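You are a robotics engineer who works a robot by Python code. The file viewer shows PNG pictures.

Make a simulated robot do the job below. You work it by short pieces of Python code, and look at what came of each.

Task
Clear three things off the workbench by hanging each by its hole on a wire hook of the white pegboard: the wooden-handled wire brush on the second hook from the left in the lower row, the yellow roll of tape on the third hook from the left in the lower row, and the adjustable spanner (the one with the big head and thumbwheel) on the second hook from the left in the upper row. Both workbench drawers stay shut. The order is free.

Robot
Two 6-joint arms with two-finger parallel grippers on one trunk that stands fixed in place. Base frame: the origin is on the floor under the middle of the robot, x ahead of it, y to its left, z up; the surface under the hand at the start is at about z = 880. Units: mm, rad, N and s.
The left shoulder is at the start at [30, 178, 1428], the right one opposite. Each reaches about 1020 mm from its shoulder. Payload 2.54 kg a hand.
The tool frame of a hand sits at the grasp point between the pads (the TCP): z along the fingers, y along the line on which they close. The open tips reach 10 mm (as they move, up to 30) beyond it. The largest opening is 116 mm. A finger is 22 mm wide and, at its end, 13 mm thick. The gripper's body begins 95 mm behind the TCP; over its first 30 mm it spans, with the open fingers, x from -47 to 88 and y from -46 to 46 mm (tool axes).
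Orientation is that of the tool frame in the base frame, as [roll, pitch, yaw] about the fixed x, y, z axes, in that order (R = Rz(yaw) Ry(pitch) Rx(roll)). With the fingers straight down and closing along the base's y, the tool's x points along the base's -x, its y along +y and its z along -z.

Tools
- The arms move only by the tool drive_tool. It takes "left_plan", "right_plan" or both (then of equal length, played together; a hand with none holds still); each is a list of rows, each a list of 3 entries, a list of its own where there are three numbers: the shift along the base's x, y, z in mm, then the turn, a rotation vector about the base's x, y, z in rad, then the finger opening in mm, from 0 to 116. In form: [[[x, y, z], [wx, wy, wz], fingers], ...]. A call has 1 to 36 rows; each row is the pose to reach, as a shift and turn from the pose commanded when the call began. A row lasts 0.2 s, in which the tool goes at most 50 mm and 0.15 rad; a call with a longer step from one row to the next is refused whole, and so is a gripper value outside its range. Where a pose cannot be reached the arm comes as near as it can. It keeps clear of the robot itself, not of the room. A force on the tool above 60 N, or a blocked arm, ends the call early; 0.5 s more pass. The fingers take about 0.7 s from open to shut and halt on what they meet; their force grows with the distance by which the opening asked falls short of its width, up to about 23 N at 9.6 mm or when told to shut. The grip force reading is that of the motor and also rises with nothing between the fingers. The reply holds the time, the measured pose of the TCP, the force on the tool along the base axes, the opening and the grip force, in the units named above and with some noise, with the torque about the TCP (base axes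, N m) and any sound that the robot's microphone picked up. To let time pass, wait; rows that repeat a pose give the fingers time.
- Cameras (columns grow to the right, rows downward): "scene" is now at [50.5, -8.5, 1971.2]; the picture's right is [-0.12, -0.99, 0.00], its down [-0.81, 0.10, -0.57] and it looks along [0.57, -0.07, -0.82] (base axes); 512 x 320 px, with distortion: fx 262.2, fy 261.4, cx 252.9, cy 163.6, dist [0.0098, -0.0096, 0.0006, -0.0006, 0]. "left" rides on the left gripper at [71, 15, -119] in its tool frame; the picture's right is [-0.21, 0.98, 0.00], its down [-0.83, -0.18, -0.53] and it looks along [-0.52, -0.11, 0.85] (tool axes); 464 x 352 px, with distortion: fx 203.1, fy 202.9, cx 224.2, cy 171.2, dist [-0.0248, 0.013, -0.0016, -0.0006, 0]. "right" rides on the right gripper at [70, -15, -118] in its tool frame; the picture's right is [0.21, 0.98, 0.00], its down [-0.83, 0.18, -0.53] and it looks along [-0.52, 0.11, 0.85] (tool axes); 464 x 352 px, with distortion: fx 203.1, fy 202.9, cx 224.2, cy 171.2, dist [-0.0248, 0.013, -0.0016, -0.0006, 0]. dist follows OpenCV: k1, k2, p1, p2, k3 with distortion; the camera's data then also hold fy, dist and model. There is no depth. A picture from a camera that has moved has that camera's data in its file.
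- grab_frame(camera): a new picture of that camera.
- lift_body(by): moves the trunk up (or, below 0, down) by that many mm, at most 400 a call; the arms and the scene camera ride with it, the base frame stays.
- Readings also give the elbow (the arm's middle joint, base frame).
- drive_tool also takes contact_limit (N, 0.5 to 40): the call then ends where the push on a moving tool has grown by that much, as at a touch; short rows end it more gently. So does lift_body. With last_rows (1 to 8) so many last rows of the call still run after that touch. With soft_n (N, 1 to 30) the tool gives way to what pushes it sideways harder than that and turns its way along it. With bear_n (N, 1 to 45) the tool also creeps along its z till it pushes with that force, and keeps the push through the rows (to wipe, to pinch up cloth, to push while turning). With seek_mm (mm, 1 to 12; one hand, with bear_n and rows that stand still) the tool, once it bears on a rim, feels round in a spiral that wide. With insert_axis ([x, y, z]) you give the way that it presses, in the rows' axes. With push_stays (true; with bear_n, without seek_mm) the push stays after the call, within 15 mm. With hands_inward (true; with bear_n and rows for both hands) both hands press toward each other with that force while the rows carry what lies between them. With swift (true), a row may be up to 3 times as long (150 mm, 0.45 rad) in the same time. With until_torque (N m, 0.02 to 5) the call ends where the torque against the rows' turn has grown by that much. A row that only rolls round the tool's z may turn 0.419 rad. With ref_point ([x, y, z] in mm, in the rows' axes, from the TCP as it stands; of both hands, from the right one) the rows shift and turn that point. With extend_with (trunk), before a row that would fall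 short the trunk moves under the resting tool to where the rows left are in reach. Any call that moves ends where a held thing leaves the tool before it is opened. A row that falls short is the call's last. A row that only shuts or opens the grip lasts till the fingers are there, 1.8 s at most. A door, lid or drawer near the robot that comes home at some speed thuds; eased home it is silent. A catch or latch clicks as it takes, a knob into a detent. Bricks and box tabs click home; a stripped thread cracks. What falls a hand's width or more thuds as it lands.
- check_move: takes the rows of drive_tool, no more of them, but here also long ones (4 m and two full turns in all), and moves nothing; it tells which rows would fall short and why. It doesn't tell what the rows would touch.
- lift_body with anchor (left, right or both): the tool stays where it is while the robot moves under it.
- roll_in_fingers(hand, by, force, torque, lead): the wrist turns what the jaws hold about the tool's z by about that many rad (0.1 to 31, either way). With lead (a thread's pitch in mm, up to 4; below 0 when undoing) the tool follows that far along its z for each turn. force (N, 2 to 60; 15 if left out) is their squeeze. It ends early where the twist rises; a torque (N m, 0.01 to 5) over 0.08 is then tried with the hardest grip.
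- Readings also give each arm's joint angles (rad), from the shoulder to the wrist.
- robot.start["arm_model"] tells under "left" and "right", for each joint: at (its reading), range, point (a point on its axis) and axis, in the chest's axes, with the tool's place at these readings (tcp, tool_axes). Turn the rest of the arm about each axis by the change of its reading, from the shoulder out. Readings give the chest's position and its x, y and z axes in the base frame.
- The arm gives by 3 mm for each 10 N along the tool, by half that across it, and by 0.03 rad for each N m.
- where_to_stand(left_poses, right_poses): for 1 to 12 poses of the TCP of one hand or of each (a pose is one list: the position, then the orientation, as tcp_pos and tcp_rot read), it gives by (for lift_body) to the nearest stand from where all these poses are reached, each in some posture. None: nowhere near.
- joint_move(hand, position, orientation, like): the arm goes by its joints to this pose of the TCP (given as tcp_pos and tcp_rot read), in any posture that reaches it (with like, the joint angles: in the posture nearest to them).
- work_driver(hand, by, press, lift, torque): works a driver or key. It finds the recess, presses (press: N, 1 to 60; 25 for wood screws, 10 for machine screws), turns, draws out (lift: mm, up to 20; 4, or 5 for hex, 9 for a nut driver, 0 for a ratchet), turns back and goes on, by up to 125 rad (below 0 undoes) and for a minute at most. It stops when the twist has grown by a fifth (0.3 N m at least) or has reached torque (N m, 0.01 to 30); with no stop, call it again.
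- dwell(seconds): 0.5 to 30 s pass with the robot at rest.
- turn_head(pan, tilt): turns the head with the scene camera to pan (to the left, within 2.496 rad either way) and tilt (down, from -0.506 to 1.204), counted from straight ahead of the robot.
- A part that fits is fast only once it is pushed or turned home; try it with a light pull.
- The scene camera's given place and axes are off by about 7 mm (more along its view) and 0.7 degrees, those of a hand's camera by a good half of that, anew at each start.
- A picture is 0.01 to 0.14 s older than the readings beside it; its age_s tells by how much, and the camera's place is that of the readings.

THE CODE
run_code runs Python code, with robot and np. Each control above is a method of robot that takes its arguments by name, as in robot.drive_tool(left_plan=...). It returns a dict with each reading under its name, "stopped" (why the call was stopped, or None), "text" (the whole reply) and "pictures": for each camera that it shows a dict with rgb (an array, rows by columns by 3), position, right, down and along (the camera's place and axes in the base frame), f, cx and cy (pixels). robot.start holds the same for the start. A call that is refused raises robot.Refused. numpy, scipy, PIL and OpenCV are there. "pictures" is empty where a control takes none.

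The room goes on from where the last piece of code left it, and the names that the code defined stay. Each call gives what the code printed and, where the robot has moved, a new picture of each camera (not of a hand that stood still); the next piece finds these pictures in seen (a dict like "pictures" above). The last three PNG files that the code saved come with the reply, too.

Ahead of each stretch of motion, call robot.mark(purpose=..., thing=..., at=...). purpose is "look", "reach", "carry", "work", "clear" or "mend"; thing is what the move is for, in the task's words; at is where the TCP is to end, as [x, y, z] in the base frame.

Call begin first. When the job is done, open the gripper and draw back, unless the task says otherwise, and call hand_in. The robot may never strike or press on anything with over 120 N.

Request:
begin()

```text
The code runs in /workdir/runs/start0.
time_s: 0.0
left_tcp_pos: [494.8, 285.6, 1695.5]
left_tcp_rot: [-3.141, 0.002, 3.139]
left_contact_force: [0.2, -0.2, -0.3]
left_ft_torque: [0.02, 0.01, 0.01]
left_grip_width: 116.1
left_gripper_force: 0.1
left_joint angles: [0.227, 0.272, 0.0, 1.011, 0.002, 1.567, -0.229]
left_elbow: [124.2, 198.2, 1768.3]
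right_tcp_pos: [353.2, -92.7, 1720.9]
right_tcp_rot: [-3.141, -0.001, -3.141]
right_contact_force: [0.2, 0.1, 1.1]
right_ft_torque: [0.01, -0.02, -0.01]
right_grip_width: 115.9
right_gripper_force: 0.0
right_joint angles: [-0.262, -0.103, 0.0, 0.956, 0.0, 1.569, 0.262]
right_elbow: [-3.5, -185.9, 1776.5]
trunk travel left (down, up): [-476.0, 64.0]
chest position: [2.7, 1.1, 1427.1]
chest axes: [[1.0, -0.0004, -0.0021], [0.0004, 1.0, -0.0004], [0.0021, 0.0004, 1.0]]
head pan, tilt: [-0.12, 0.956]
at 0 s; pictures: scene, right, left
```

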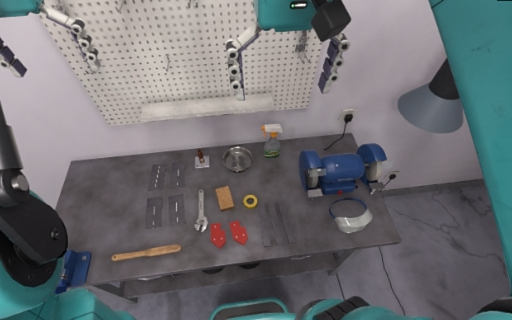

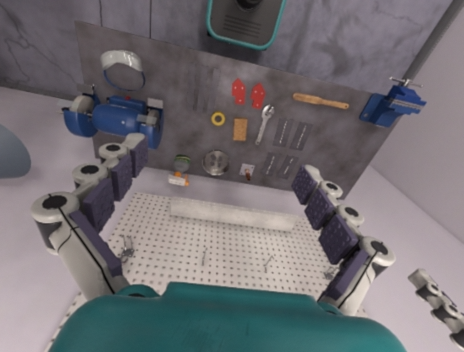

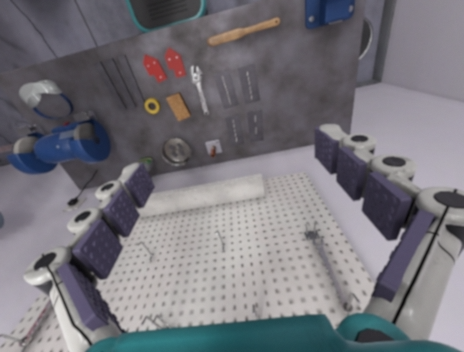

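```python
import numpy as np, cv2, json
from PIL import Image
S=robot.start
print(S.keys())
print(S['text'])
for k,p in S['pictures'].items():
    print(k,{a:(b if a!='rgb' else b.shape) for a,b in p.items()})
print(S['arm_model'])
def save(p,name,scale=3,box=None):
    im=p['rgb'] if isinstance(p,dict) else p
    if box is not None:
        x0,y0,x1,y1=box; im=im[y0:y1,x0:x1]
    im=cv2.resize(np.asarray(im,dtype=np.uint8),None,fx=scale,fy=scale,interpolation=cv2.INTER_CUBIC)
    Image.fromarray(im).save(name)
save(S['pictures']['scene'],'a.png',3)
save(S['pictures']['right'],'b.png',3)
save(S['pictures']['left'],'c.png',3)
```

```text
dict_keys(['stopped', 'text', 'time_s', 'left_tcp_pos', 'left_tcp_rot', 'left_contact_force', 'left_ft_torque', 'left_grip_width', 'left_gripper_force', 'left_joint angles', 'left_elbow', 'right_tcp_pos', 'right_tcp_rot', 'right_contact_force', 'right_ft_torque', 'right_grip_width', 'right_gripper_force', 'right_joint angles', 'right_elbow', 'trunk travel left (down, up)', 'chest position', 'chest axes', 'head pan, tilt', 'pictures', 'arm_model'])
time_s: 0.0
left_tcp_pos: [494.8, 285.6, 1695.5]
left_tcp_rot: [-3.141, 0.002, 3.139]
left_contact_force: [0.2, -0.2, -0.3]
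left_ft_torque: [0.02, 0.01, 0.01]
left_grip_width: 116.1
left_gripper_force: 0.1
left_joint angles: [0.227, 0.272, 0.0, 1.011, 0.002, 1.567, -0.229]
left_elbow: [124.2, 198.2, 1768.3]
right_tcp_pos: [353.2, -92.7, 1720.9]
right_tcp_rot: [-3.141, -0.001, -3.141]
right_contact_force: [0.2, 0.1, 1.1]
right_ft_torque: [0.01, -0.02, -0.01]
right_grip_width: 115.9
right_gripper_force: 0.0
right_joint angles: [-0.262, -0.103, 0.0, 0.956, 0.0, 1.569, 0.262]
right_elbow: [-3.5, -185.9, 1776.5]
trunk travel left (down, up): [-476.0, 64.0]
chest position: [2.7, 1.1, 1427.1]
chest axes: [[1.0, -0.0004, -0.0021], [0.0004, 1.0, -0.0004], [0.0021, 0.0004, 1.0]]
head pan, tilt: [-0.12, 0.956]
scene {'position': array([  50.5,   -8.5, 1971.2]), 'right': array([-1.211e-01, -9.926e-01,  7.000e-04]), 'down': array([-0.8126,  0.0988, -0.5744]), 'along': array([ 0.5701, -0.0701, -0.8185]), 'f': 262.2, 'cx': 252.9, 'cy': 163.6, 'fy': 261.4, 'dist': array([ 0.0098, -0.0096,  0.0006, -0.0006,  0.    ]), 'model': 'radial', 'age_s': 0.041, 'rgb': (320, 512, 3)}
right {'position': array([ 284.7, -107.5, 1841.3]), 'right': array([-0.2134,  0.977 ,  0.0013]), 'down': array([0.8264, 0.1798, 0.5335]), 'along': array([ 0.521 ,  0.1149, -0.8458]), 'f': 203.1, 'cx': 224.2, 'cy': 171.2, 'fy': 202.9, 'dist': array([-0.0248,  0.013 , -0.0016, -0.0006,  0.    ]), 'model': 'radial', 'age_s': 0.046, 'rgb': (352, 464, 3)}
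left {'position': array([ 423.5,  299.9, 1812.7]), 'right': array([0.2155, 0.9765, 0.0012]), 'down': array([ 0.8243, -0.1825,  0.536 ]), 'along': array([ 0.5236, -0.1145, -0.8442]), 'f': 203.1, 'cx': 224.2, 'cy': 171.2, 'fy': 202.9, 'dist': array([-0.0248,  0.013 , -0.0016, -0.0006,  0.    ]), 'model': 'radial', 'age_s': 0.045, 'rgb': (352, 464, 3)}
{'left': {'at': [0.22742, 0.27192, 0.0, 1.01037, 0.00105, 1.56661, -0.22846], 'range': [[-2.25147, 2.25147], [-0.90757, 1.46608], [0.0, 0.0], [0.48869, 2.9147], [-2.86234, 2.86234], [-2.00713, 2.00713], [-3.00197, 3.00197]], 'point': [[27.4, 177.6, -162.3], [27.1, 177.5, 1.5], [54.6, 183.9, 103.7], [118.9, 198.8, 342.3], [387.9, 261.0, 516.3], [485.3, 283.6, 516.5], [485.7, 283.6, 451.5]], 'axis': [[-0.0021, -0.0004, 1.0], [0.0, 0.0, 0.0], [0.0, 0.0, 0.0], [0.0, 0.0, 0.0], [-0.9743, -0.2255, -0.0021], [-0.2255, 0.9742, -0.0011], [-0.0064, -0.0003, 1.0]], 'slides': [False, False, False, False, False, False, False], 'tcp': [486.9, 283.6, 271.5], 'tool_axes': [[-1.0, 0.001, -0.0064], [0.001, 1.0, 0.0003], [0.0064, 0.0003, -1.0]]}, 'right': {'at': [-0.26145, -0.1028, 0.0, 0.95592, -0.00035, 1.56975, 0.2618], 'range': [[-2.25147, 2.25147], [-0.90757, 1.46608], [0.0, 0.0], [0.48869, 2.9147], [-2.86234, 2.86234], [-2.00713, 2.00713], [-3.00197, 3.00197]], 'point': [[27.4, -178.7, -162.5], [27.1, -178.8, 1.3], [16.3, -181.6, 106.8], [-8.7, -188.3, 352.9], [248.4, -119.5, 541.8], [345.0, -93.6, 542.0], [345.2, -93.6, 477.0]], 'axis': [[0.0021, 0.0004, -1.0], [0.0, 0.0, 0.0], [0.0, 0.0, 0.0], [0.0, 0.0, 0.0], [0.966, 0.2584, 0.0021], [-0.2584, 0.966, -0.0004], [0.0032, 0.0004, -1.0]], 'slides': [False, False, False, False, False, False, False], 'tcp': [345.8, -93.5, 297.0], 'tool_axes': [[-1.0, 0.0004, -0.0032], [0.0004, 1.0, 0.0004],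 [0.0032, 0.0004, -1.0]]}}
at 0 s; pictures: a.png, b.png, c.png
```

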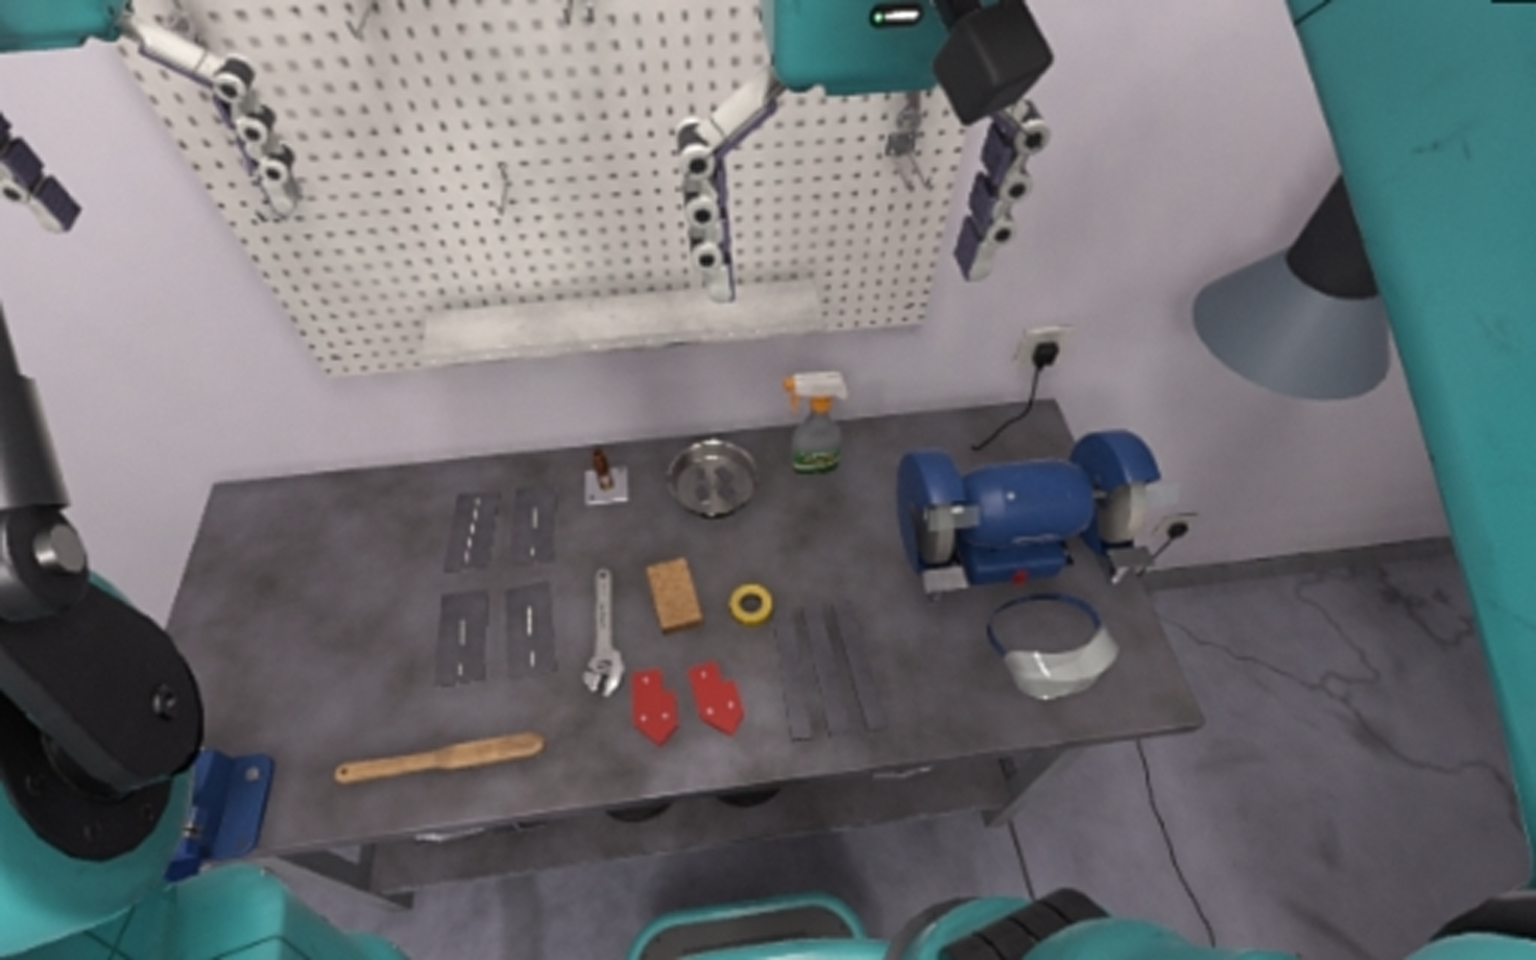

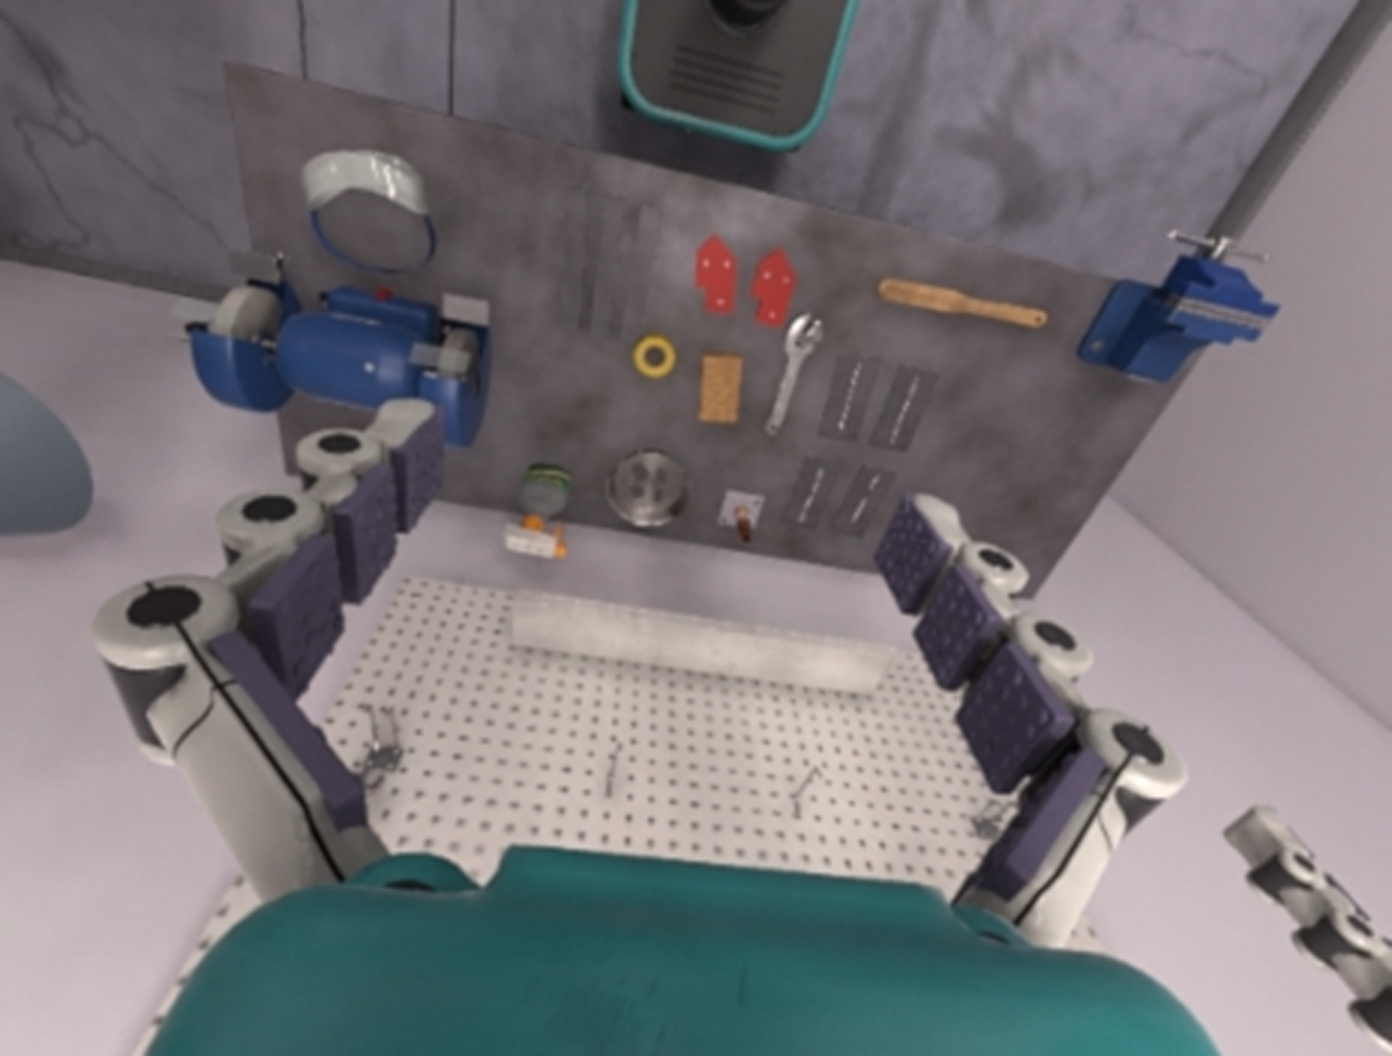

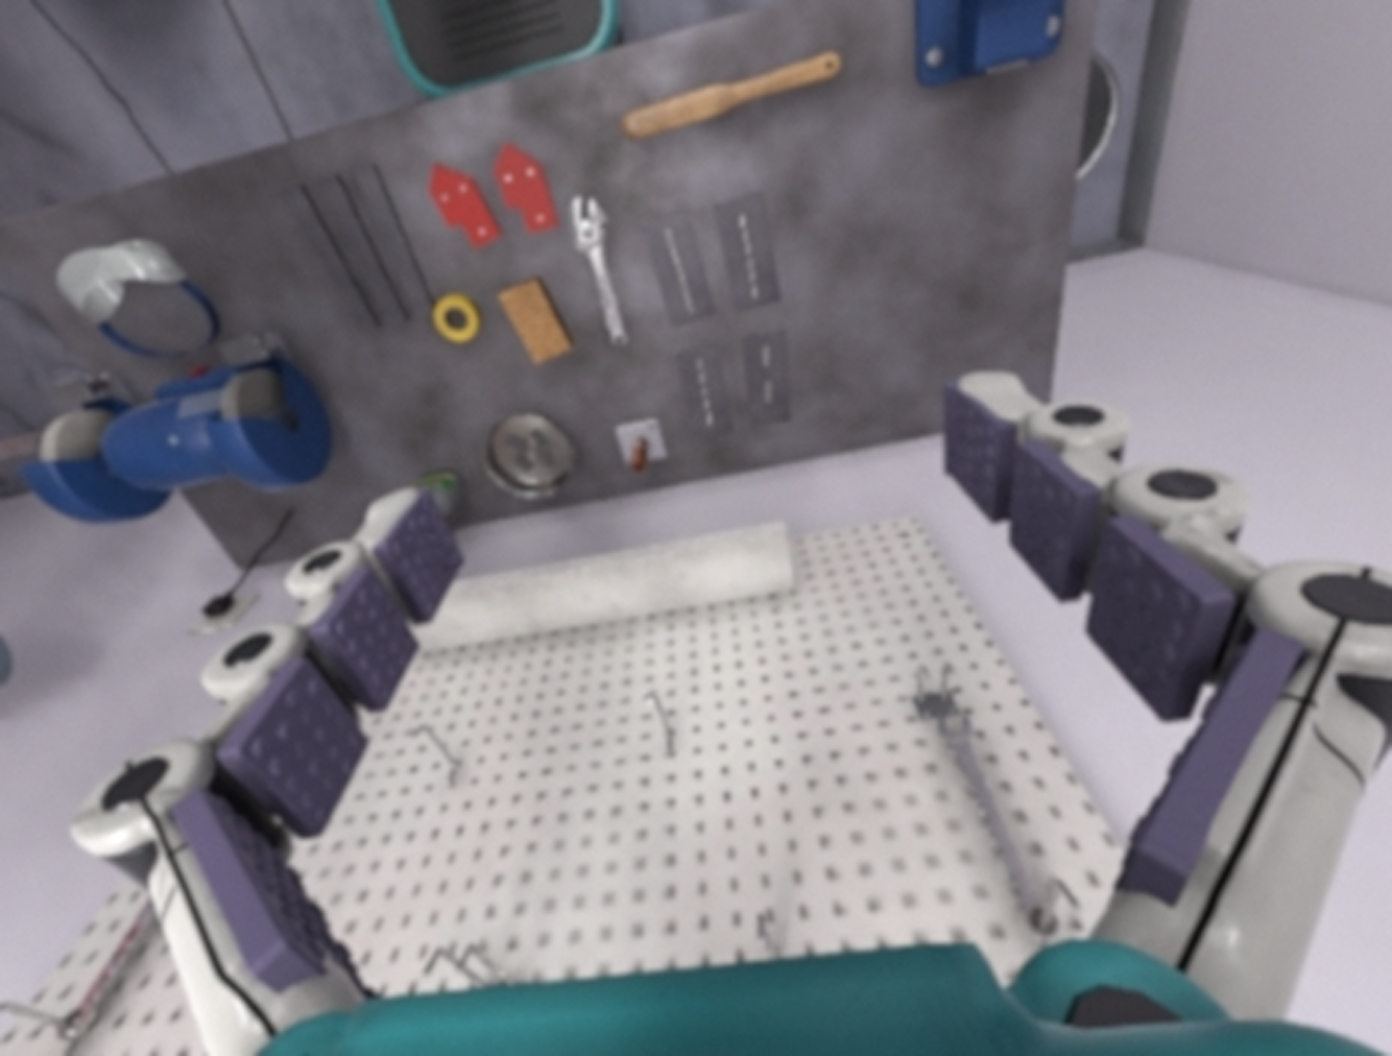

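```python
from scipy.spatial.transform import Rotation as Rot
from scipy.optimize import least_squares
np.set_printoptions(precision=3,suppress=True,linewidth=160)
def K(p): return np.array([[p['f'],0,p['cx']],[0,p.get('fy',p['f']),p['cy']],[0,0,1]],float)
def Rc(p): return np.array([p['right'],p['down'],p['along']],float)
def ray(p,uv):
    n=cv2.undistortPoints(np.array(uv,float).reshape(-1,1,2),K(p),np.array(p['dist'],float)).reshape(-1,2)
    d=np.c_[n,np.ones(len(n))]@Rc(p)
    d/=np.linalg.norm(d,axis=1)[:,None]
    return d if np.ndim(uv)>1 else d[0]
def proj(p,X):
    X=np.array(X,float)
    c=(X.reshape(-1,3)-p['position'])@Rc(p).T
    uv,_=cv2.projectPoints(c,np.zeros(3),np.zeros(3),K(p),np.array(p['dist'],float))
    uv=uv.reshape(-1,2)
    return uv if X.ndim>1 else uv[0]
def hit(p,uv,ax,val):
    d=ray(p,uv); o=np.array(p['position'])
    if d.ndim==1: return o+d*(val-o[ax])/d[ax]
    return o+d*((val-o[ax])/d[:,ax])[:,None]
def tri(obs):
    A=np.zeros((3,3));b=np.zeros(3)
    for p,uv in obs:
        d=ray(p,uv);M=np.eye(3)-np.outer(d,d);A+=M;b+=M@p['position']
    X=np.linalg.solve(A,b)
    return X,[np.round(proj(p,X)-uv,1) for p,uv in obs]
def u3(x,y,s=3,box=(0,0)): return np.array([(x+.5)/s-.5+box[0],(y+.5)/s-.5+box[1]])
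P0=S['pictures'];sc,ri,le=P0['scene'],P0['right'],P0['left']
for n,a,b,c in [('tape',(751,604),(654,356),(455,317)),('brushhole',(345,772),(1038,318),(831,65)),('brushend',(543,743),(880,290),(623,126)),('spanhole',(603,575),(772,428),(619,337)),('hook2 base',(503,167),(797,812),(670,752)),('board BL',(328,376),None,(918,516)),('board BR',(923,324),(405,577),None),('bench BR',(1055,400),None,(247,566)),('hook3',None,(610,793),(455,782)),('shelf FL',(420,362),(890,650),(787,524)),('shelf FR',(823,330),(511,595),None)]:
    obs=[(p,u3(*q)) for p,q in ((sc,a),(ri,b),(le,c)) if q]
    print(n,*tri(obs))
```

```text
tape [585.266 -66.163 901.596] [array([1.1, 1.1]), array([1.2, 0.8]), array([-0.3,  0.7])]
brushhole [402.812 497.628 900.689] [array([0.3, 2. ]), array([1.2, 1.2]), array([-1.2,  1.6])]
brushend [410.517 237.386 910.538] [array([0.5, 0.9]), array([ 1.1, -0. ]), array([-0.4,  1.6])]
spanhole [673.533 158.205 878.444] [array([1. , 1.4]), array([1.2, 0.9]), array([-0.4,  1. ])]
hook2 base [ 929.252  185.942 1427.086] [array([1.1, 1. ]), array([0.4, 2.7]), array([ 0.3, -1.9])]
board BL [ 937.742  531.645 1107.944] [array([-0.3,  0.3]), array([-0.3,  0.4])]
board BR [ 897.971 -364.061 1150.208] [array([1.1, 0.1]), array([1.1, 0.4])]
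bench BR [ 946.603 -665.377  877.61 ] [array([-0.4,  0.9]), array([-0.4,  0.9])]
hook3 [ 927.462  -42.042 1429.517] [array([-0.4,  1.5]), array([ 0.2, -1.7])]
shelf FL [ 850.221  348.249 1196.948] [array([1.8, 1.5]), array([1.2, 1.3]), array([0.3, 0.4])]
shelf FR [ 904.6   -213.244 1146.315] [array([1. , 0.5]), array([0.9, 0.8])]
at 0 s; pictures: none, as the robot has not moved
```

```python
robot.mark(purpose="look",thing="wire hooks of the white pegboard",at=S['left_tcp_pos'])
r=robot.turn_head(pan=0.08,tilt=0.5)
print(r['text'])
g=robot.grab_frame(camera='scene')
print(g['text'])
sc1=g['pictures']['scene']
print({a:b for a,b in sc1.items() if a!='rgb'})
save(sc1,'a.png',3)
```

```text
time_s: 1.3
left_tcp_pos: [494.9, 285.7, 1695.3]
left_tcp_rot: [-3.139, 0.002, 3.139]
left_contact_force: [1.0, -0.7, -0.5]
left_ft_torque: [-0.01, 0.02, 0.0]
left_grip_width: 116.1
left_gripper_force: 0.1
left_joint angles: [0.227, 0.272, 0.0, 1.011, 0.002, 1.567, -0.229]
left_elbow: [124.4, 197.1, 1768.2]
right_tcp_pos: [352.8, -92.7, 1720.6]
right_tcp_rot: [-3.139, -0.001, 3.14]
right_contact_force: [-0.1, 0.5, -0.9]
right_ft_torque: [-0.02, -0.03, 0.02]
right_grip_width: 115.9
right_gripper_force: 0.1
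right_joint angles: [-0.262, -0.105, 0.0, 0.956, 0.0, 1.571, 0.262]
right_elbow: [-3.5, -185.9, 1776.5]
trunk travel left (down, up): [-476.0, 64.0]
chest position: [2.7, 1.1, 1427.1]
chest axes: [[1.0, 0.0, -0.0021], [0.0, 1.0, -0.0004], [0.0021, 0.0004, 1.0]]
head pan, tilt: [0.079, 0.499]
taken
{'position': array([  72. ,    8.6, 2011.8]), 'right': array([ 0.079, -0.997,  0.   ]), 'down': array([-0.479, -0.038, -0.877]), 'along': array([ 0.874,  0.069, -0.481]), 'f': 262.2, 'cx': 252.9, 'cy': 163.6, 'fy': 261.4, 'dist': array([ 0.01 , -0.01 ,  0.001, -0.001,  0.   ]), 'model': 'radial', 'age_s': 0.057}
at 1 s; pictures: scene, a.png
```

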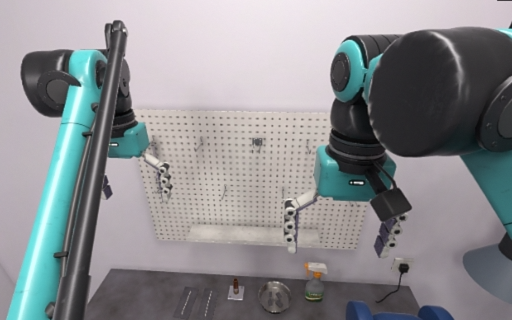

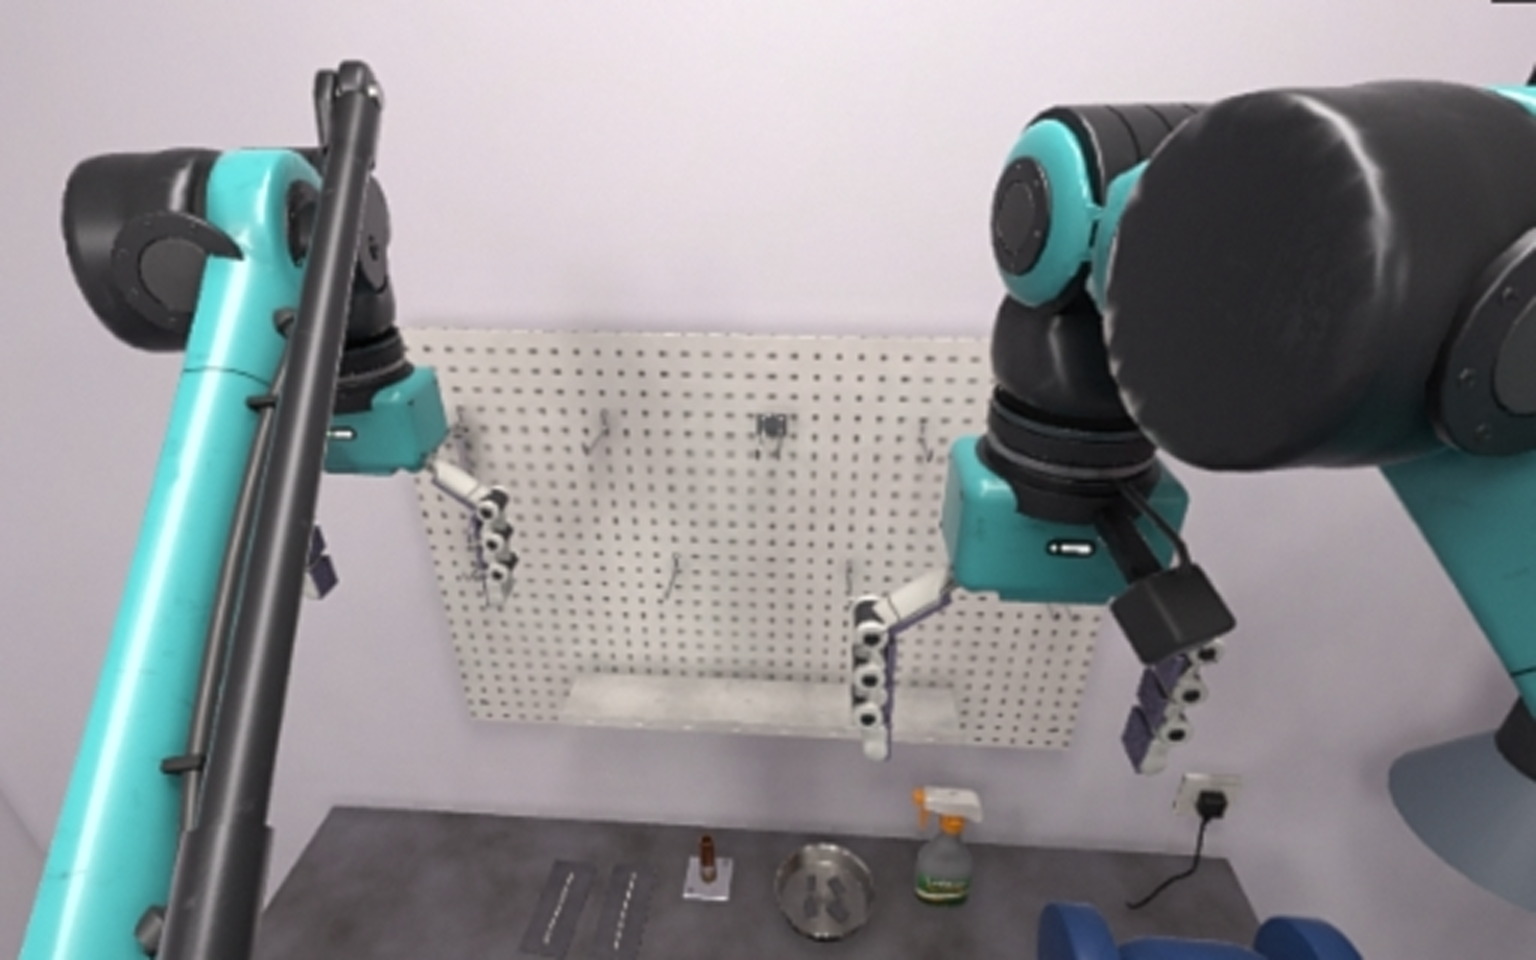

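```python
def avg(cam,n=8):
    ps=[robot.grab_frame(camera=cam)['pictures'][cam] for i in range(n)]
    p=dict(ps[-1])
    p['rgbf']=np.mean([q['rgb'].astype(np.float32) for q in ps],axis=0)
    p['rgb']=np.clip(p['rgbf']+.5,0,255).astype(np.uint8)
    for k in ('position','right','down','along'):
        p[k]=np.mean([q[k] for q in ps],axis=0)
    p['pos_sd']=np.std([q['position'] for q in ps],axis=0)
    p['noise']=np.std([q['rgb'].astype(np.float32) for q in ps],axis=0).mean()
    return p
sc1=avg('scene');le1=avg('left');ri1=avg('right')
for p in (sc1,le1,ri1): print(p['position'],p['pos_sd'],p['noise'],p['along'])
save(sc1,'a.png',6,(120,100,380,260))
save(le1,'b.png',8,(130,0,310,130))
save(le1,'c.png',6,(120,200,380,330))
```

```text
[  72.     8.6 2011.8] [0. 0. 0.] 0.69253147 [ 0.874  0.069 -0.481]
[ 423.7  300.1 1812.5] [0. 0. 0.] 6.4093194 [ 0.523 -0.115 -0.845]
[ 284.3 -107.5 1841.1] [0. 0. 0.] 5.7071676 [ 0.52   0.115 -0.846]
at 1 s; pictures: a.png, b.png, c.png
```

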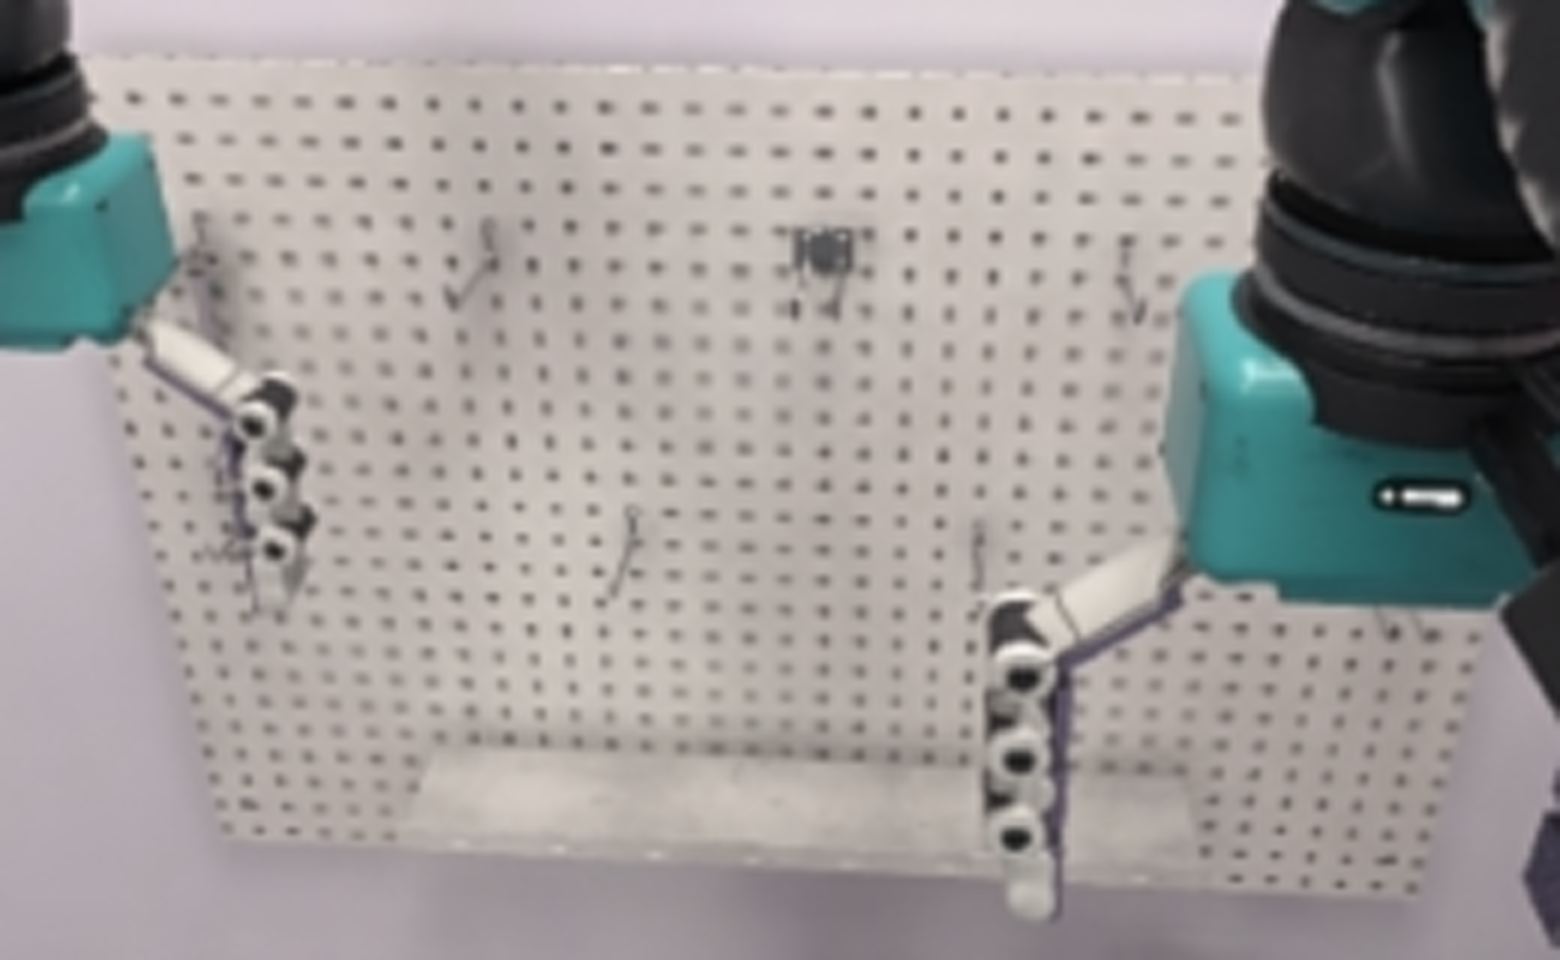

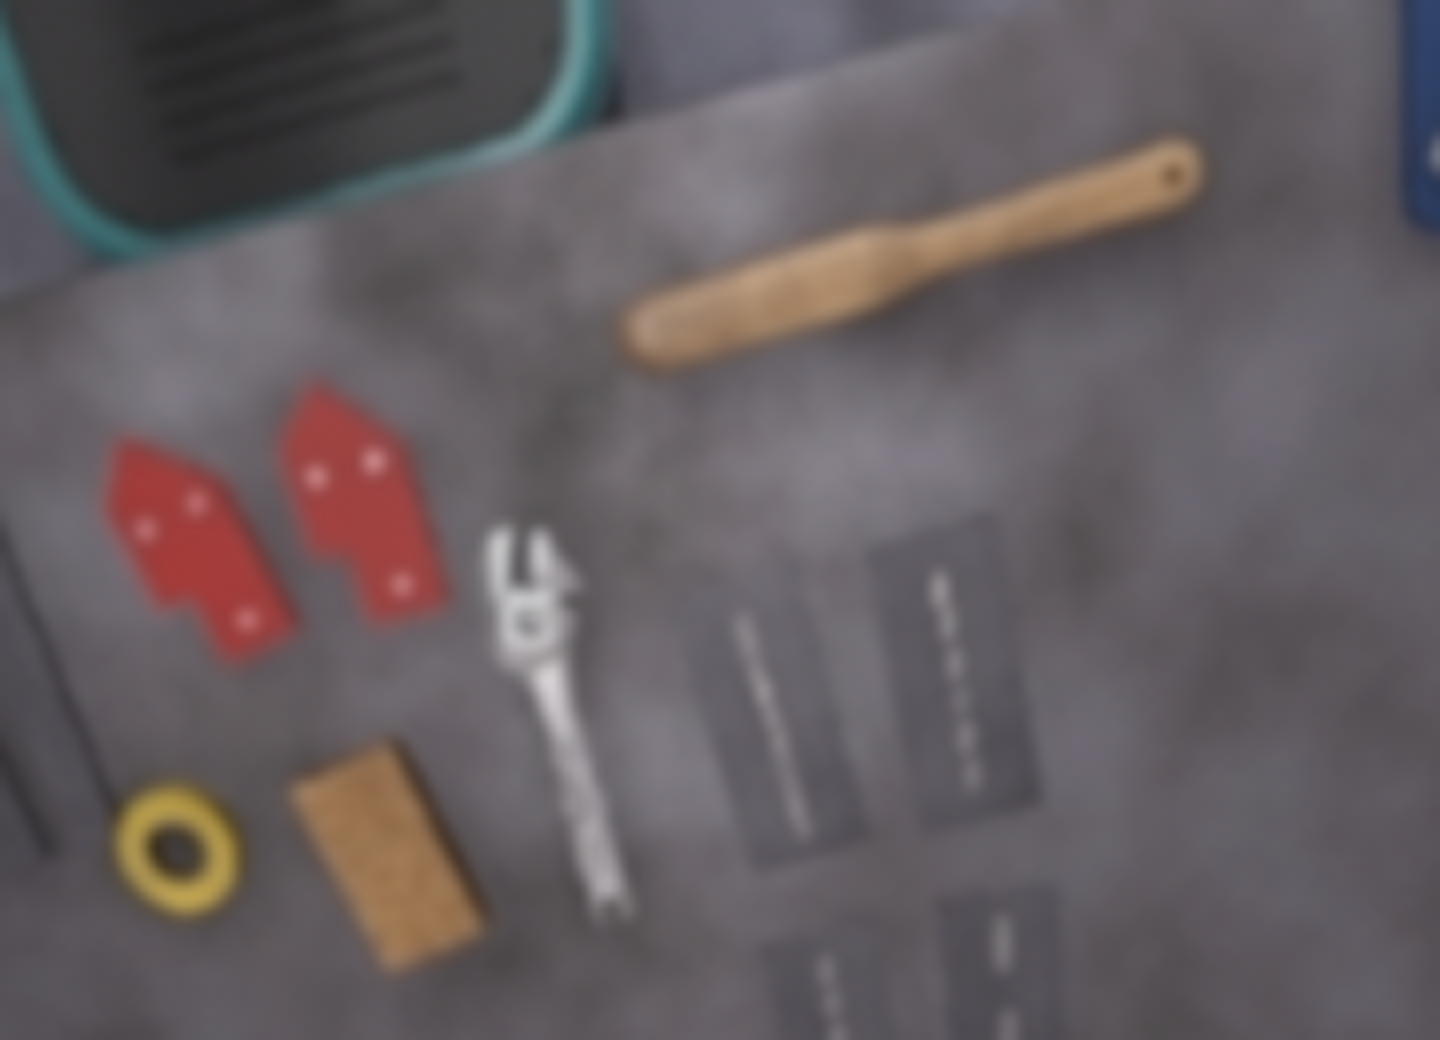

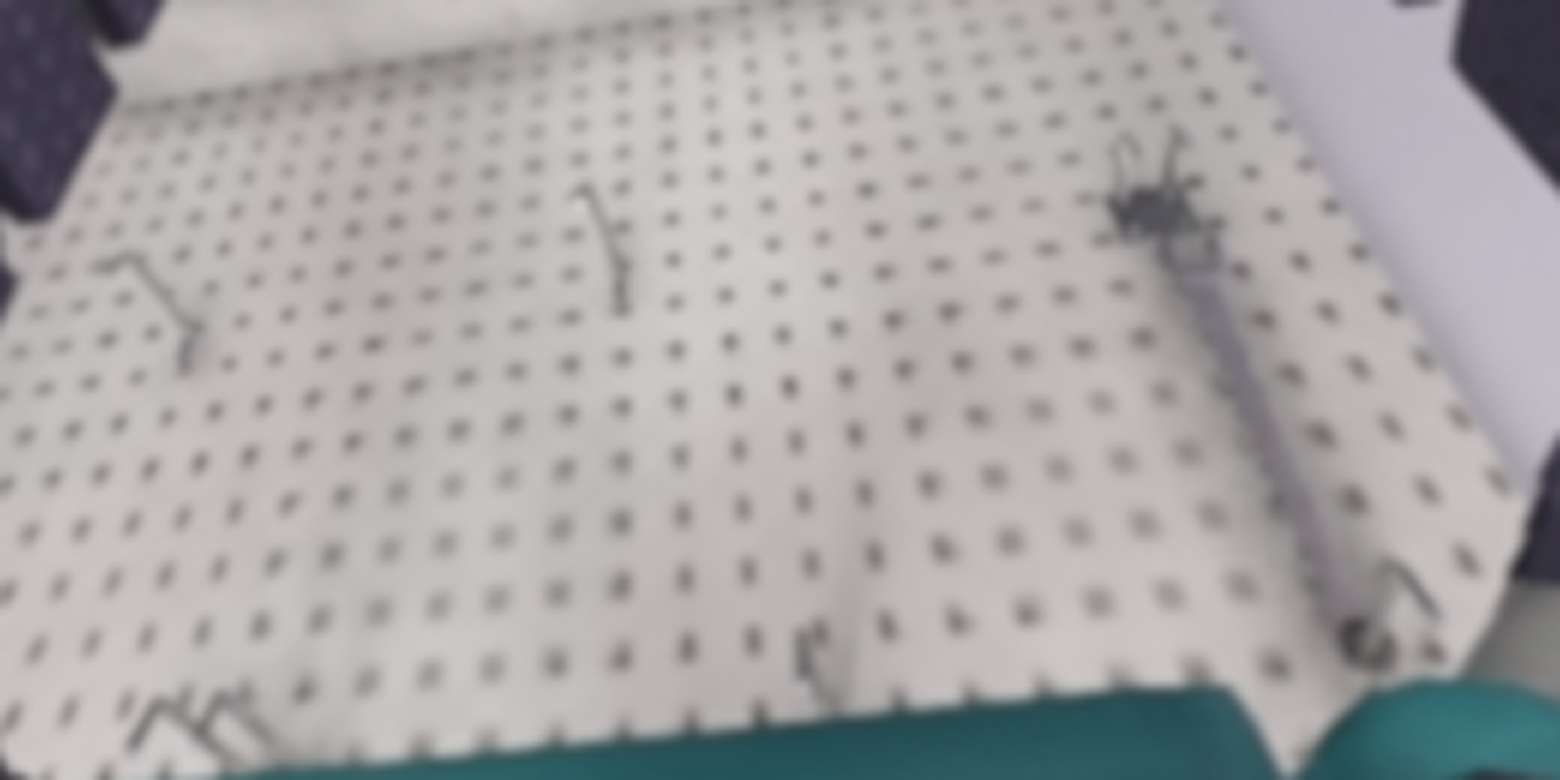

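```python
def rectify(p,ax,val,a0,a1,b0,b1,s):
    # ax=0: cols y from a0 down to a1, rows z from b0 down to b1 ; ax=2: cols y, rows x
    A=np.arange(a0,a1,-1/s);B=np.arange(b0,b1,-1/s)
    AA,BB=np.meshgrid(A,B)
    X=np.stack([np.full_like(AA,val),AA,BB],-1) if ax==0 else np.stack([BB,AA,np.full_like(AA,val)],-1)
    uv=fproj(p,X.reshape(-1,3)).reshape(AA.shape+(2,)).astype(np.float32)
    return cv2.remap(p['rgb'],uv[...,0],uv[...,1],cv2.INTER_CUBIC)
def fproj(p,X):
    c=(np.asarray(X,float)-p['position'])@Rc(p).T
    z=np.maximum(c[...,2],1e-3)
    x=c[...,0]/z;y=c[...,1]/z
    k1,k2,p1,p2,k3=p['dist'];r2=np.minimum(x*x+y*y,4)
    f=1+k1*r2+k2*r2*r2
    xd=x*f+2*p1*x*y+p2*(r2+2*x*x);yd=y*f+p1*(r2+2*y*y)+2*p2*x*y
    return np.stack([p['f']*xd+p['cx'],p['fy']*yd+p['cy']],-1)
ims=[rectify(p,0,930,600,-450,1750,1050,0.75) for p in (sc,sc1,le1,ri1)]
Image.fromarray(np.vstack([np.hstack(ims[:2]),np.hstack(ims[2:])])).save('a.png')
save(ri1,'b.png',8,(190,60,370,190))
save(ri1,'c.png',6,(100,180,360,310))
```

```text
at 1 s; pictures: a.png, b.png, c.png
```

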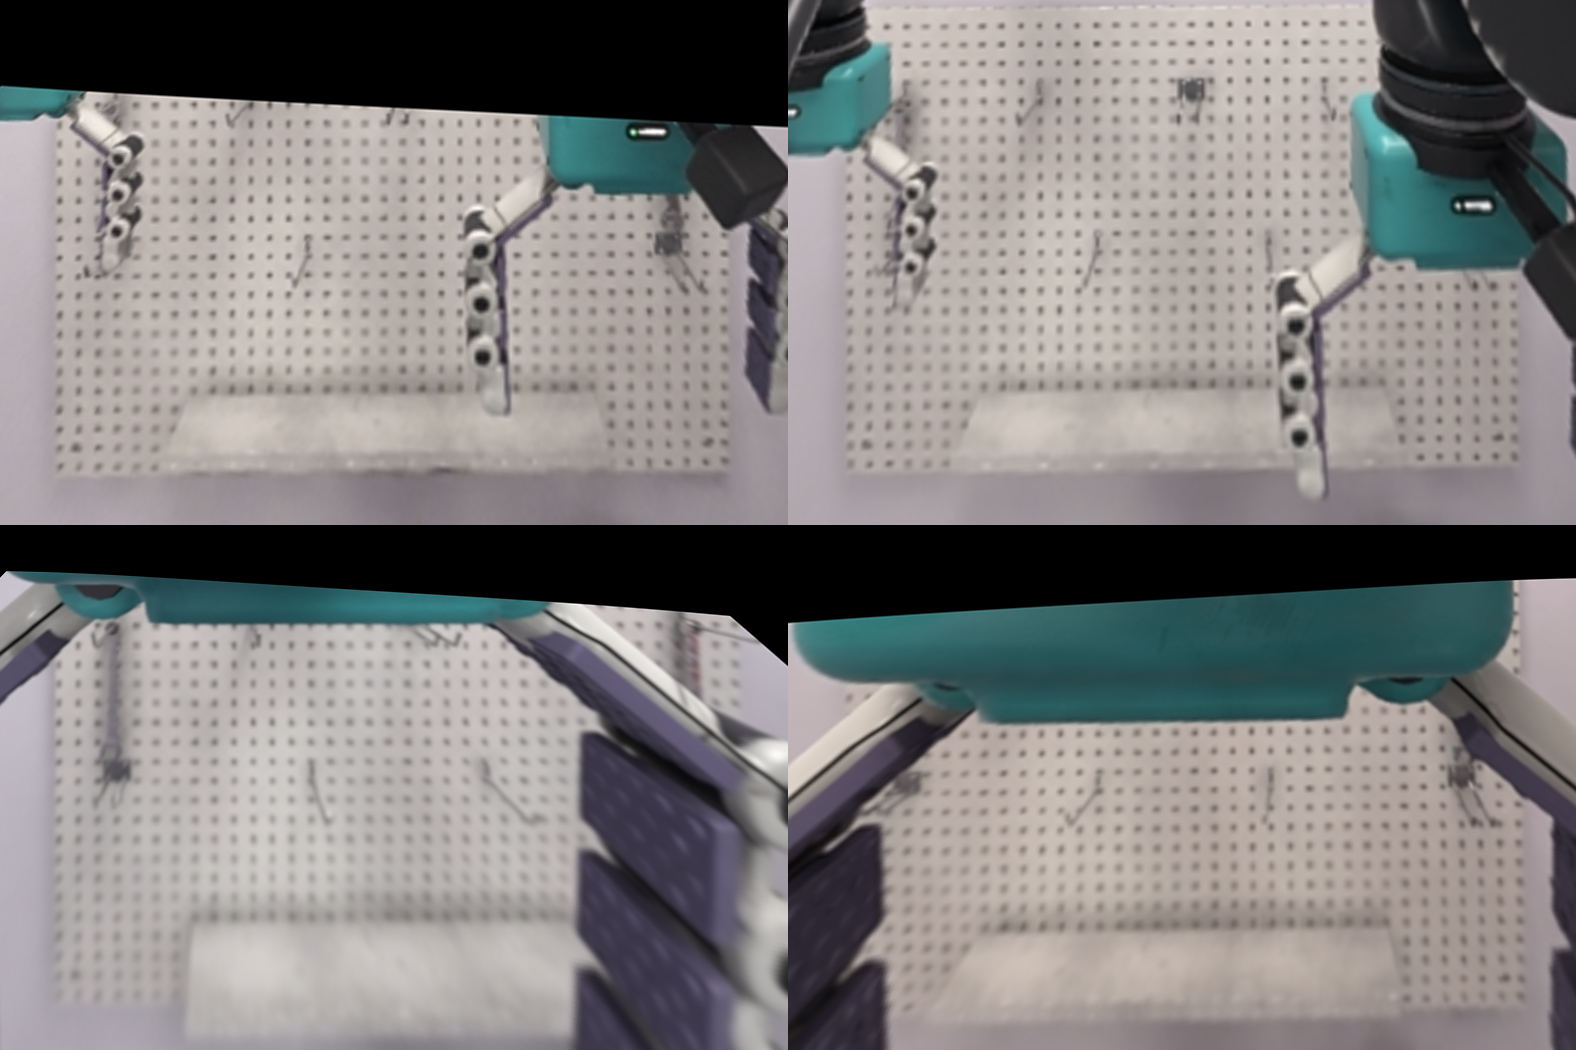

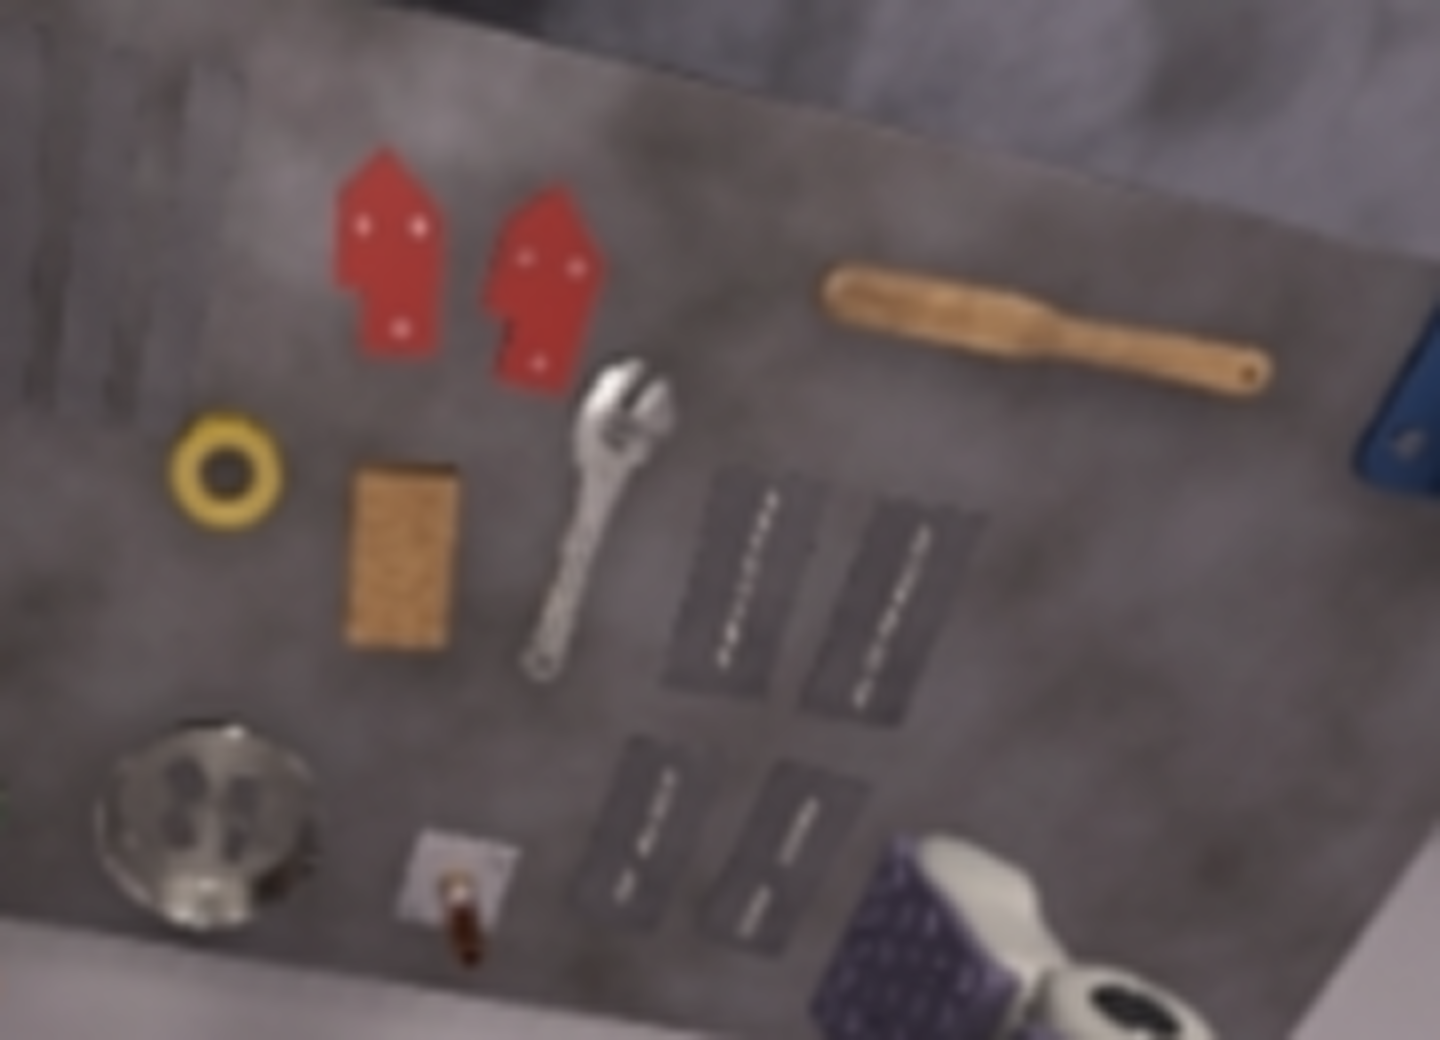

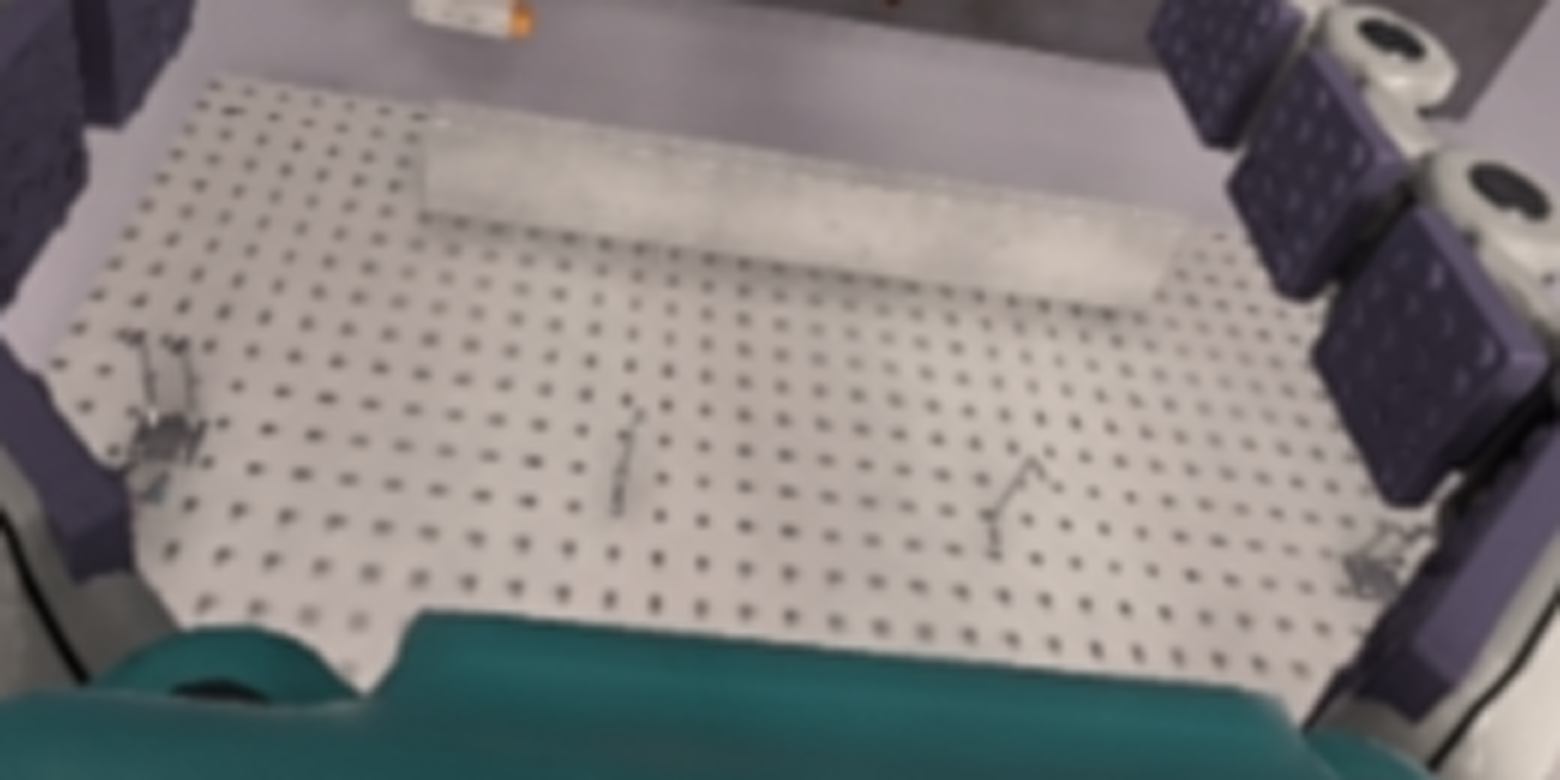

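```python
from scipy import ndimage as ndi
def holes(p,s1=0.8,s2=2.5,thr=5):
    rgb=p.get('rgbf',p['rgb']).astype(np.float32)
    g=rgb.mean(2)
    d=ndi.gaussian_filter(g,s2)-ndi.gaussian_filter(g,s1)
    mx=(d==ndi.maximum_filter(d,3 if s1<1.2 else 7))&(d>thr)
    bg=ndi.gaussian_filter(g,s2*1.3)
    mx&=bg>120
    out=[]
    for v,u in zip(*np.nonzero(mx)):
        if 2<u<g.shape[1]-3 and 2<v<g.shape[0]-3:
            gx=(d[v,u+1]-d[v,u-1])/2;gy=(d[v+1,u]-d[v-1,u])/2
            H=np.array([[d[v,u+1]+d[v,u-1]-2*d[v,u],(d[v+1,u+1]+d[v-1,u-1]-d[v+1,u-1]-d[v-1,u+1])/4],[0,d[v+1,u]+d[v-1,u]-2*d[v,u]]]);H[1,0]=H[0,1]
            e=np.linalg.eigvalsh(H)
            if e[1]>=0 or e[0]/e[1]>5: continue
            o=-np.linalg.solve(H,[gx,gy])
            if np.abs(o).max()<1: out.append([u+o[0],v+o[1]])
    return np.array(out)
PITCH=25.4
for n,p in (('sc',sc),('sc1',sc1),('le1',le1),('ri1',ri1)):
    h=holes(p);X=hit(p,h,0,930)
    m=(np.abs(X[:,1]-186)<110)&(np.abs(X[:,2]-1430)<100)
    ph=[np.angle(np.exp(2j*np.pi*(X[m,a]-c)/PITCH).mean())/2/np.pi*PITCH+c for a,c in ((1,186),(2,1430))]
    print(n,len(h),m.sum(),ph)
    p['holes']=h;p['ph']=ph
```

```text
sc 556 74 [np.float64(190.01586778220206), np.float64(1434.142812354252)]
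sc1 694 72 [np.float64(187.9964933381416), np.float64(1439.3498970093276)]
le1 491 71 [np.float64(185.74494385510744), np.float64(1435.3617008887652)]
ri1 421 55 [np.float64(185.79269766724892), np.float64(1421.0934766447356)]
at 1 s; pictures: none, as the robot has not moved
```

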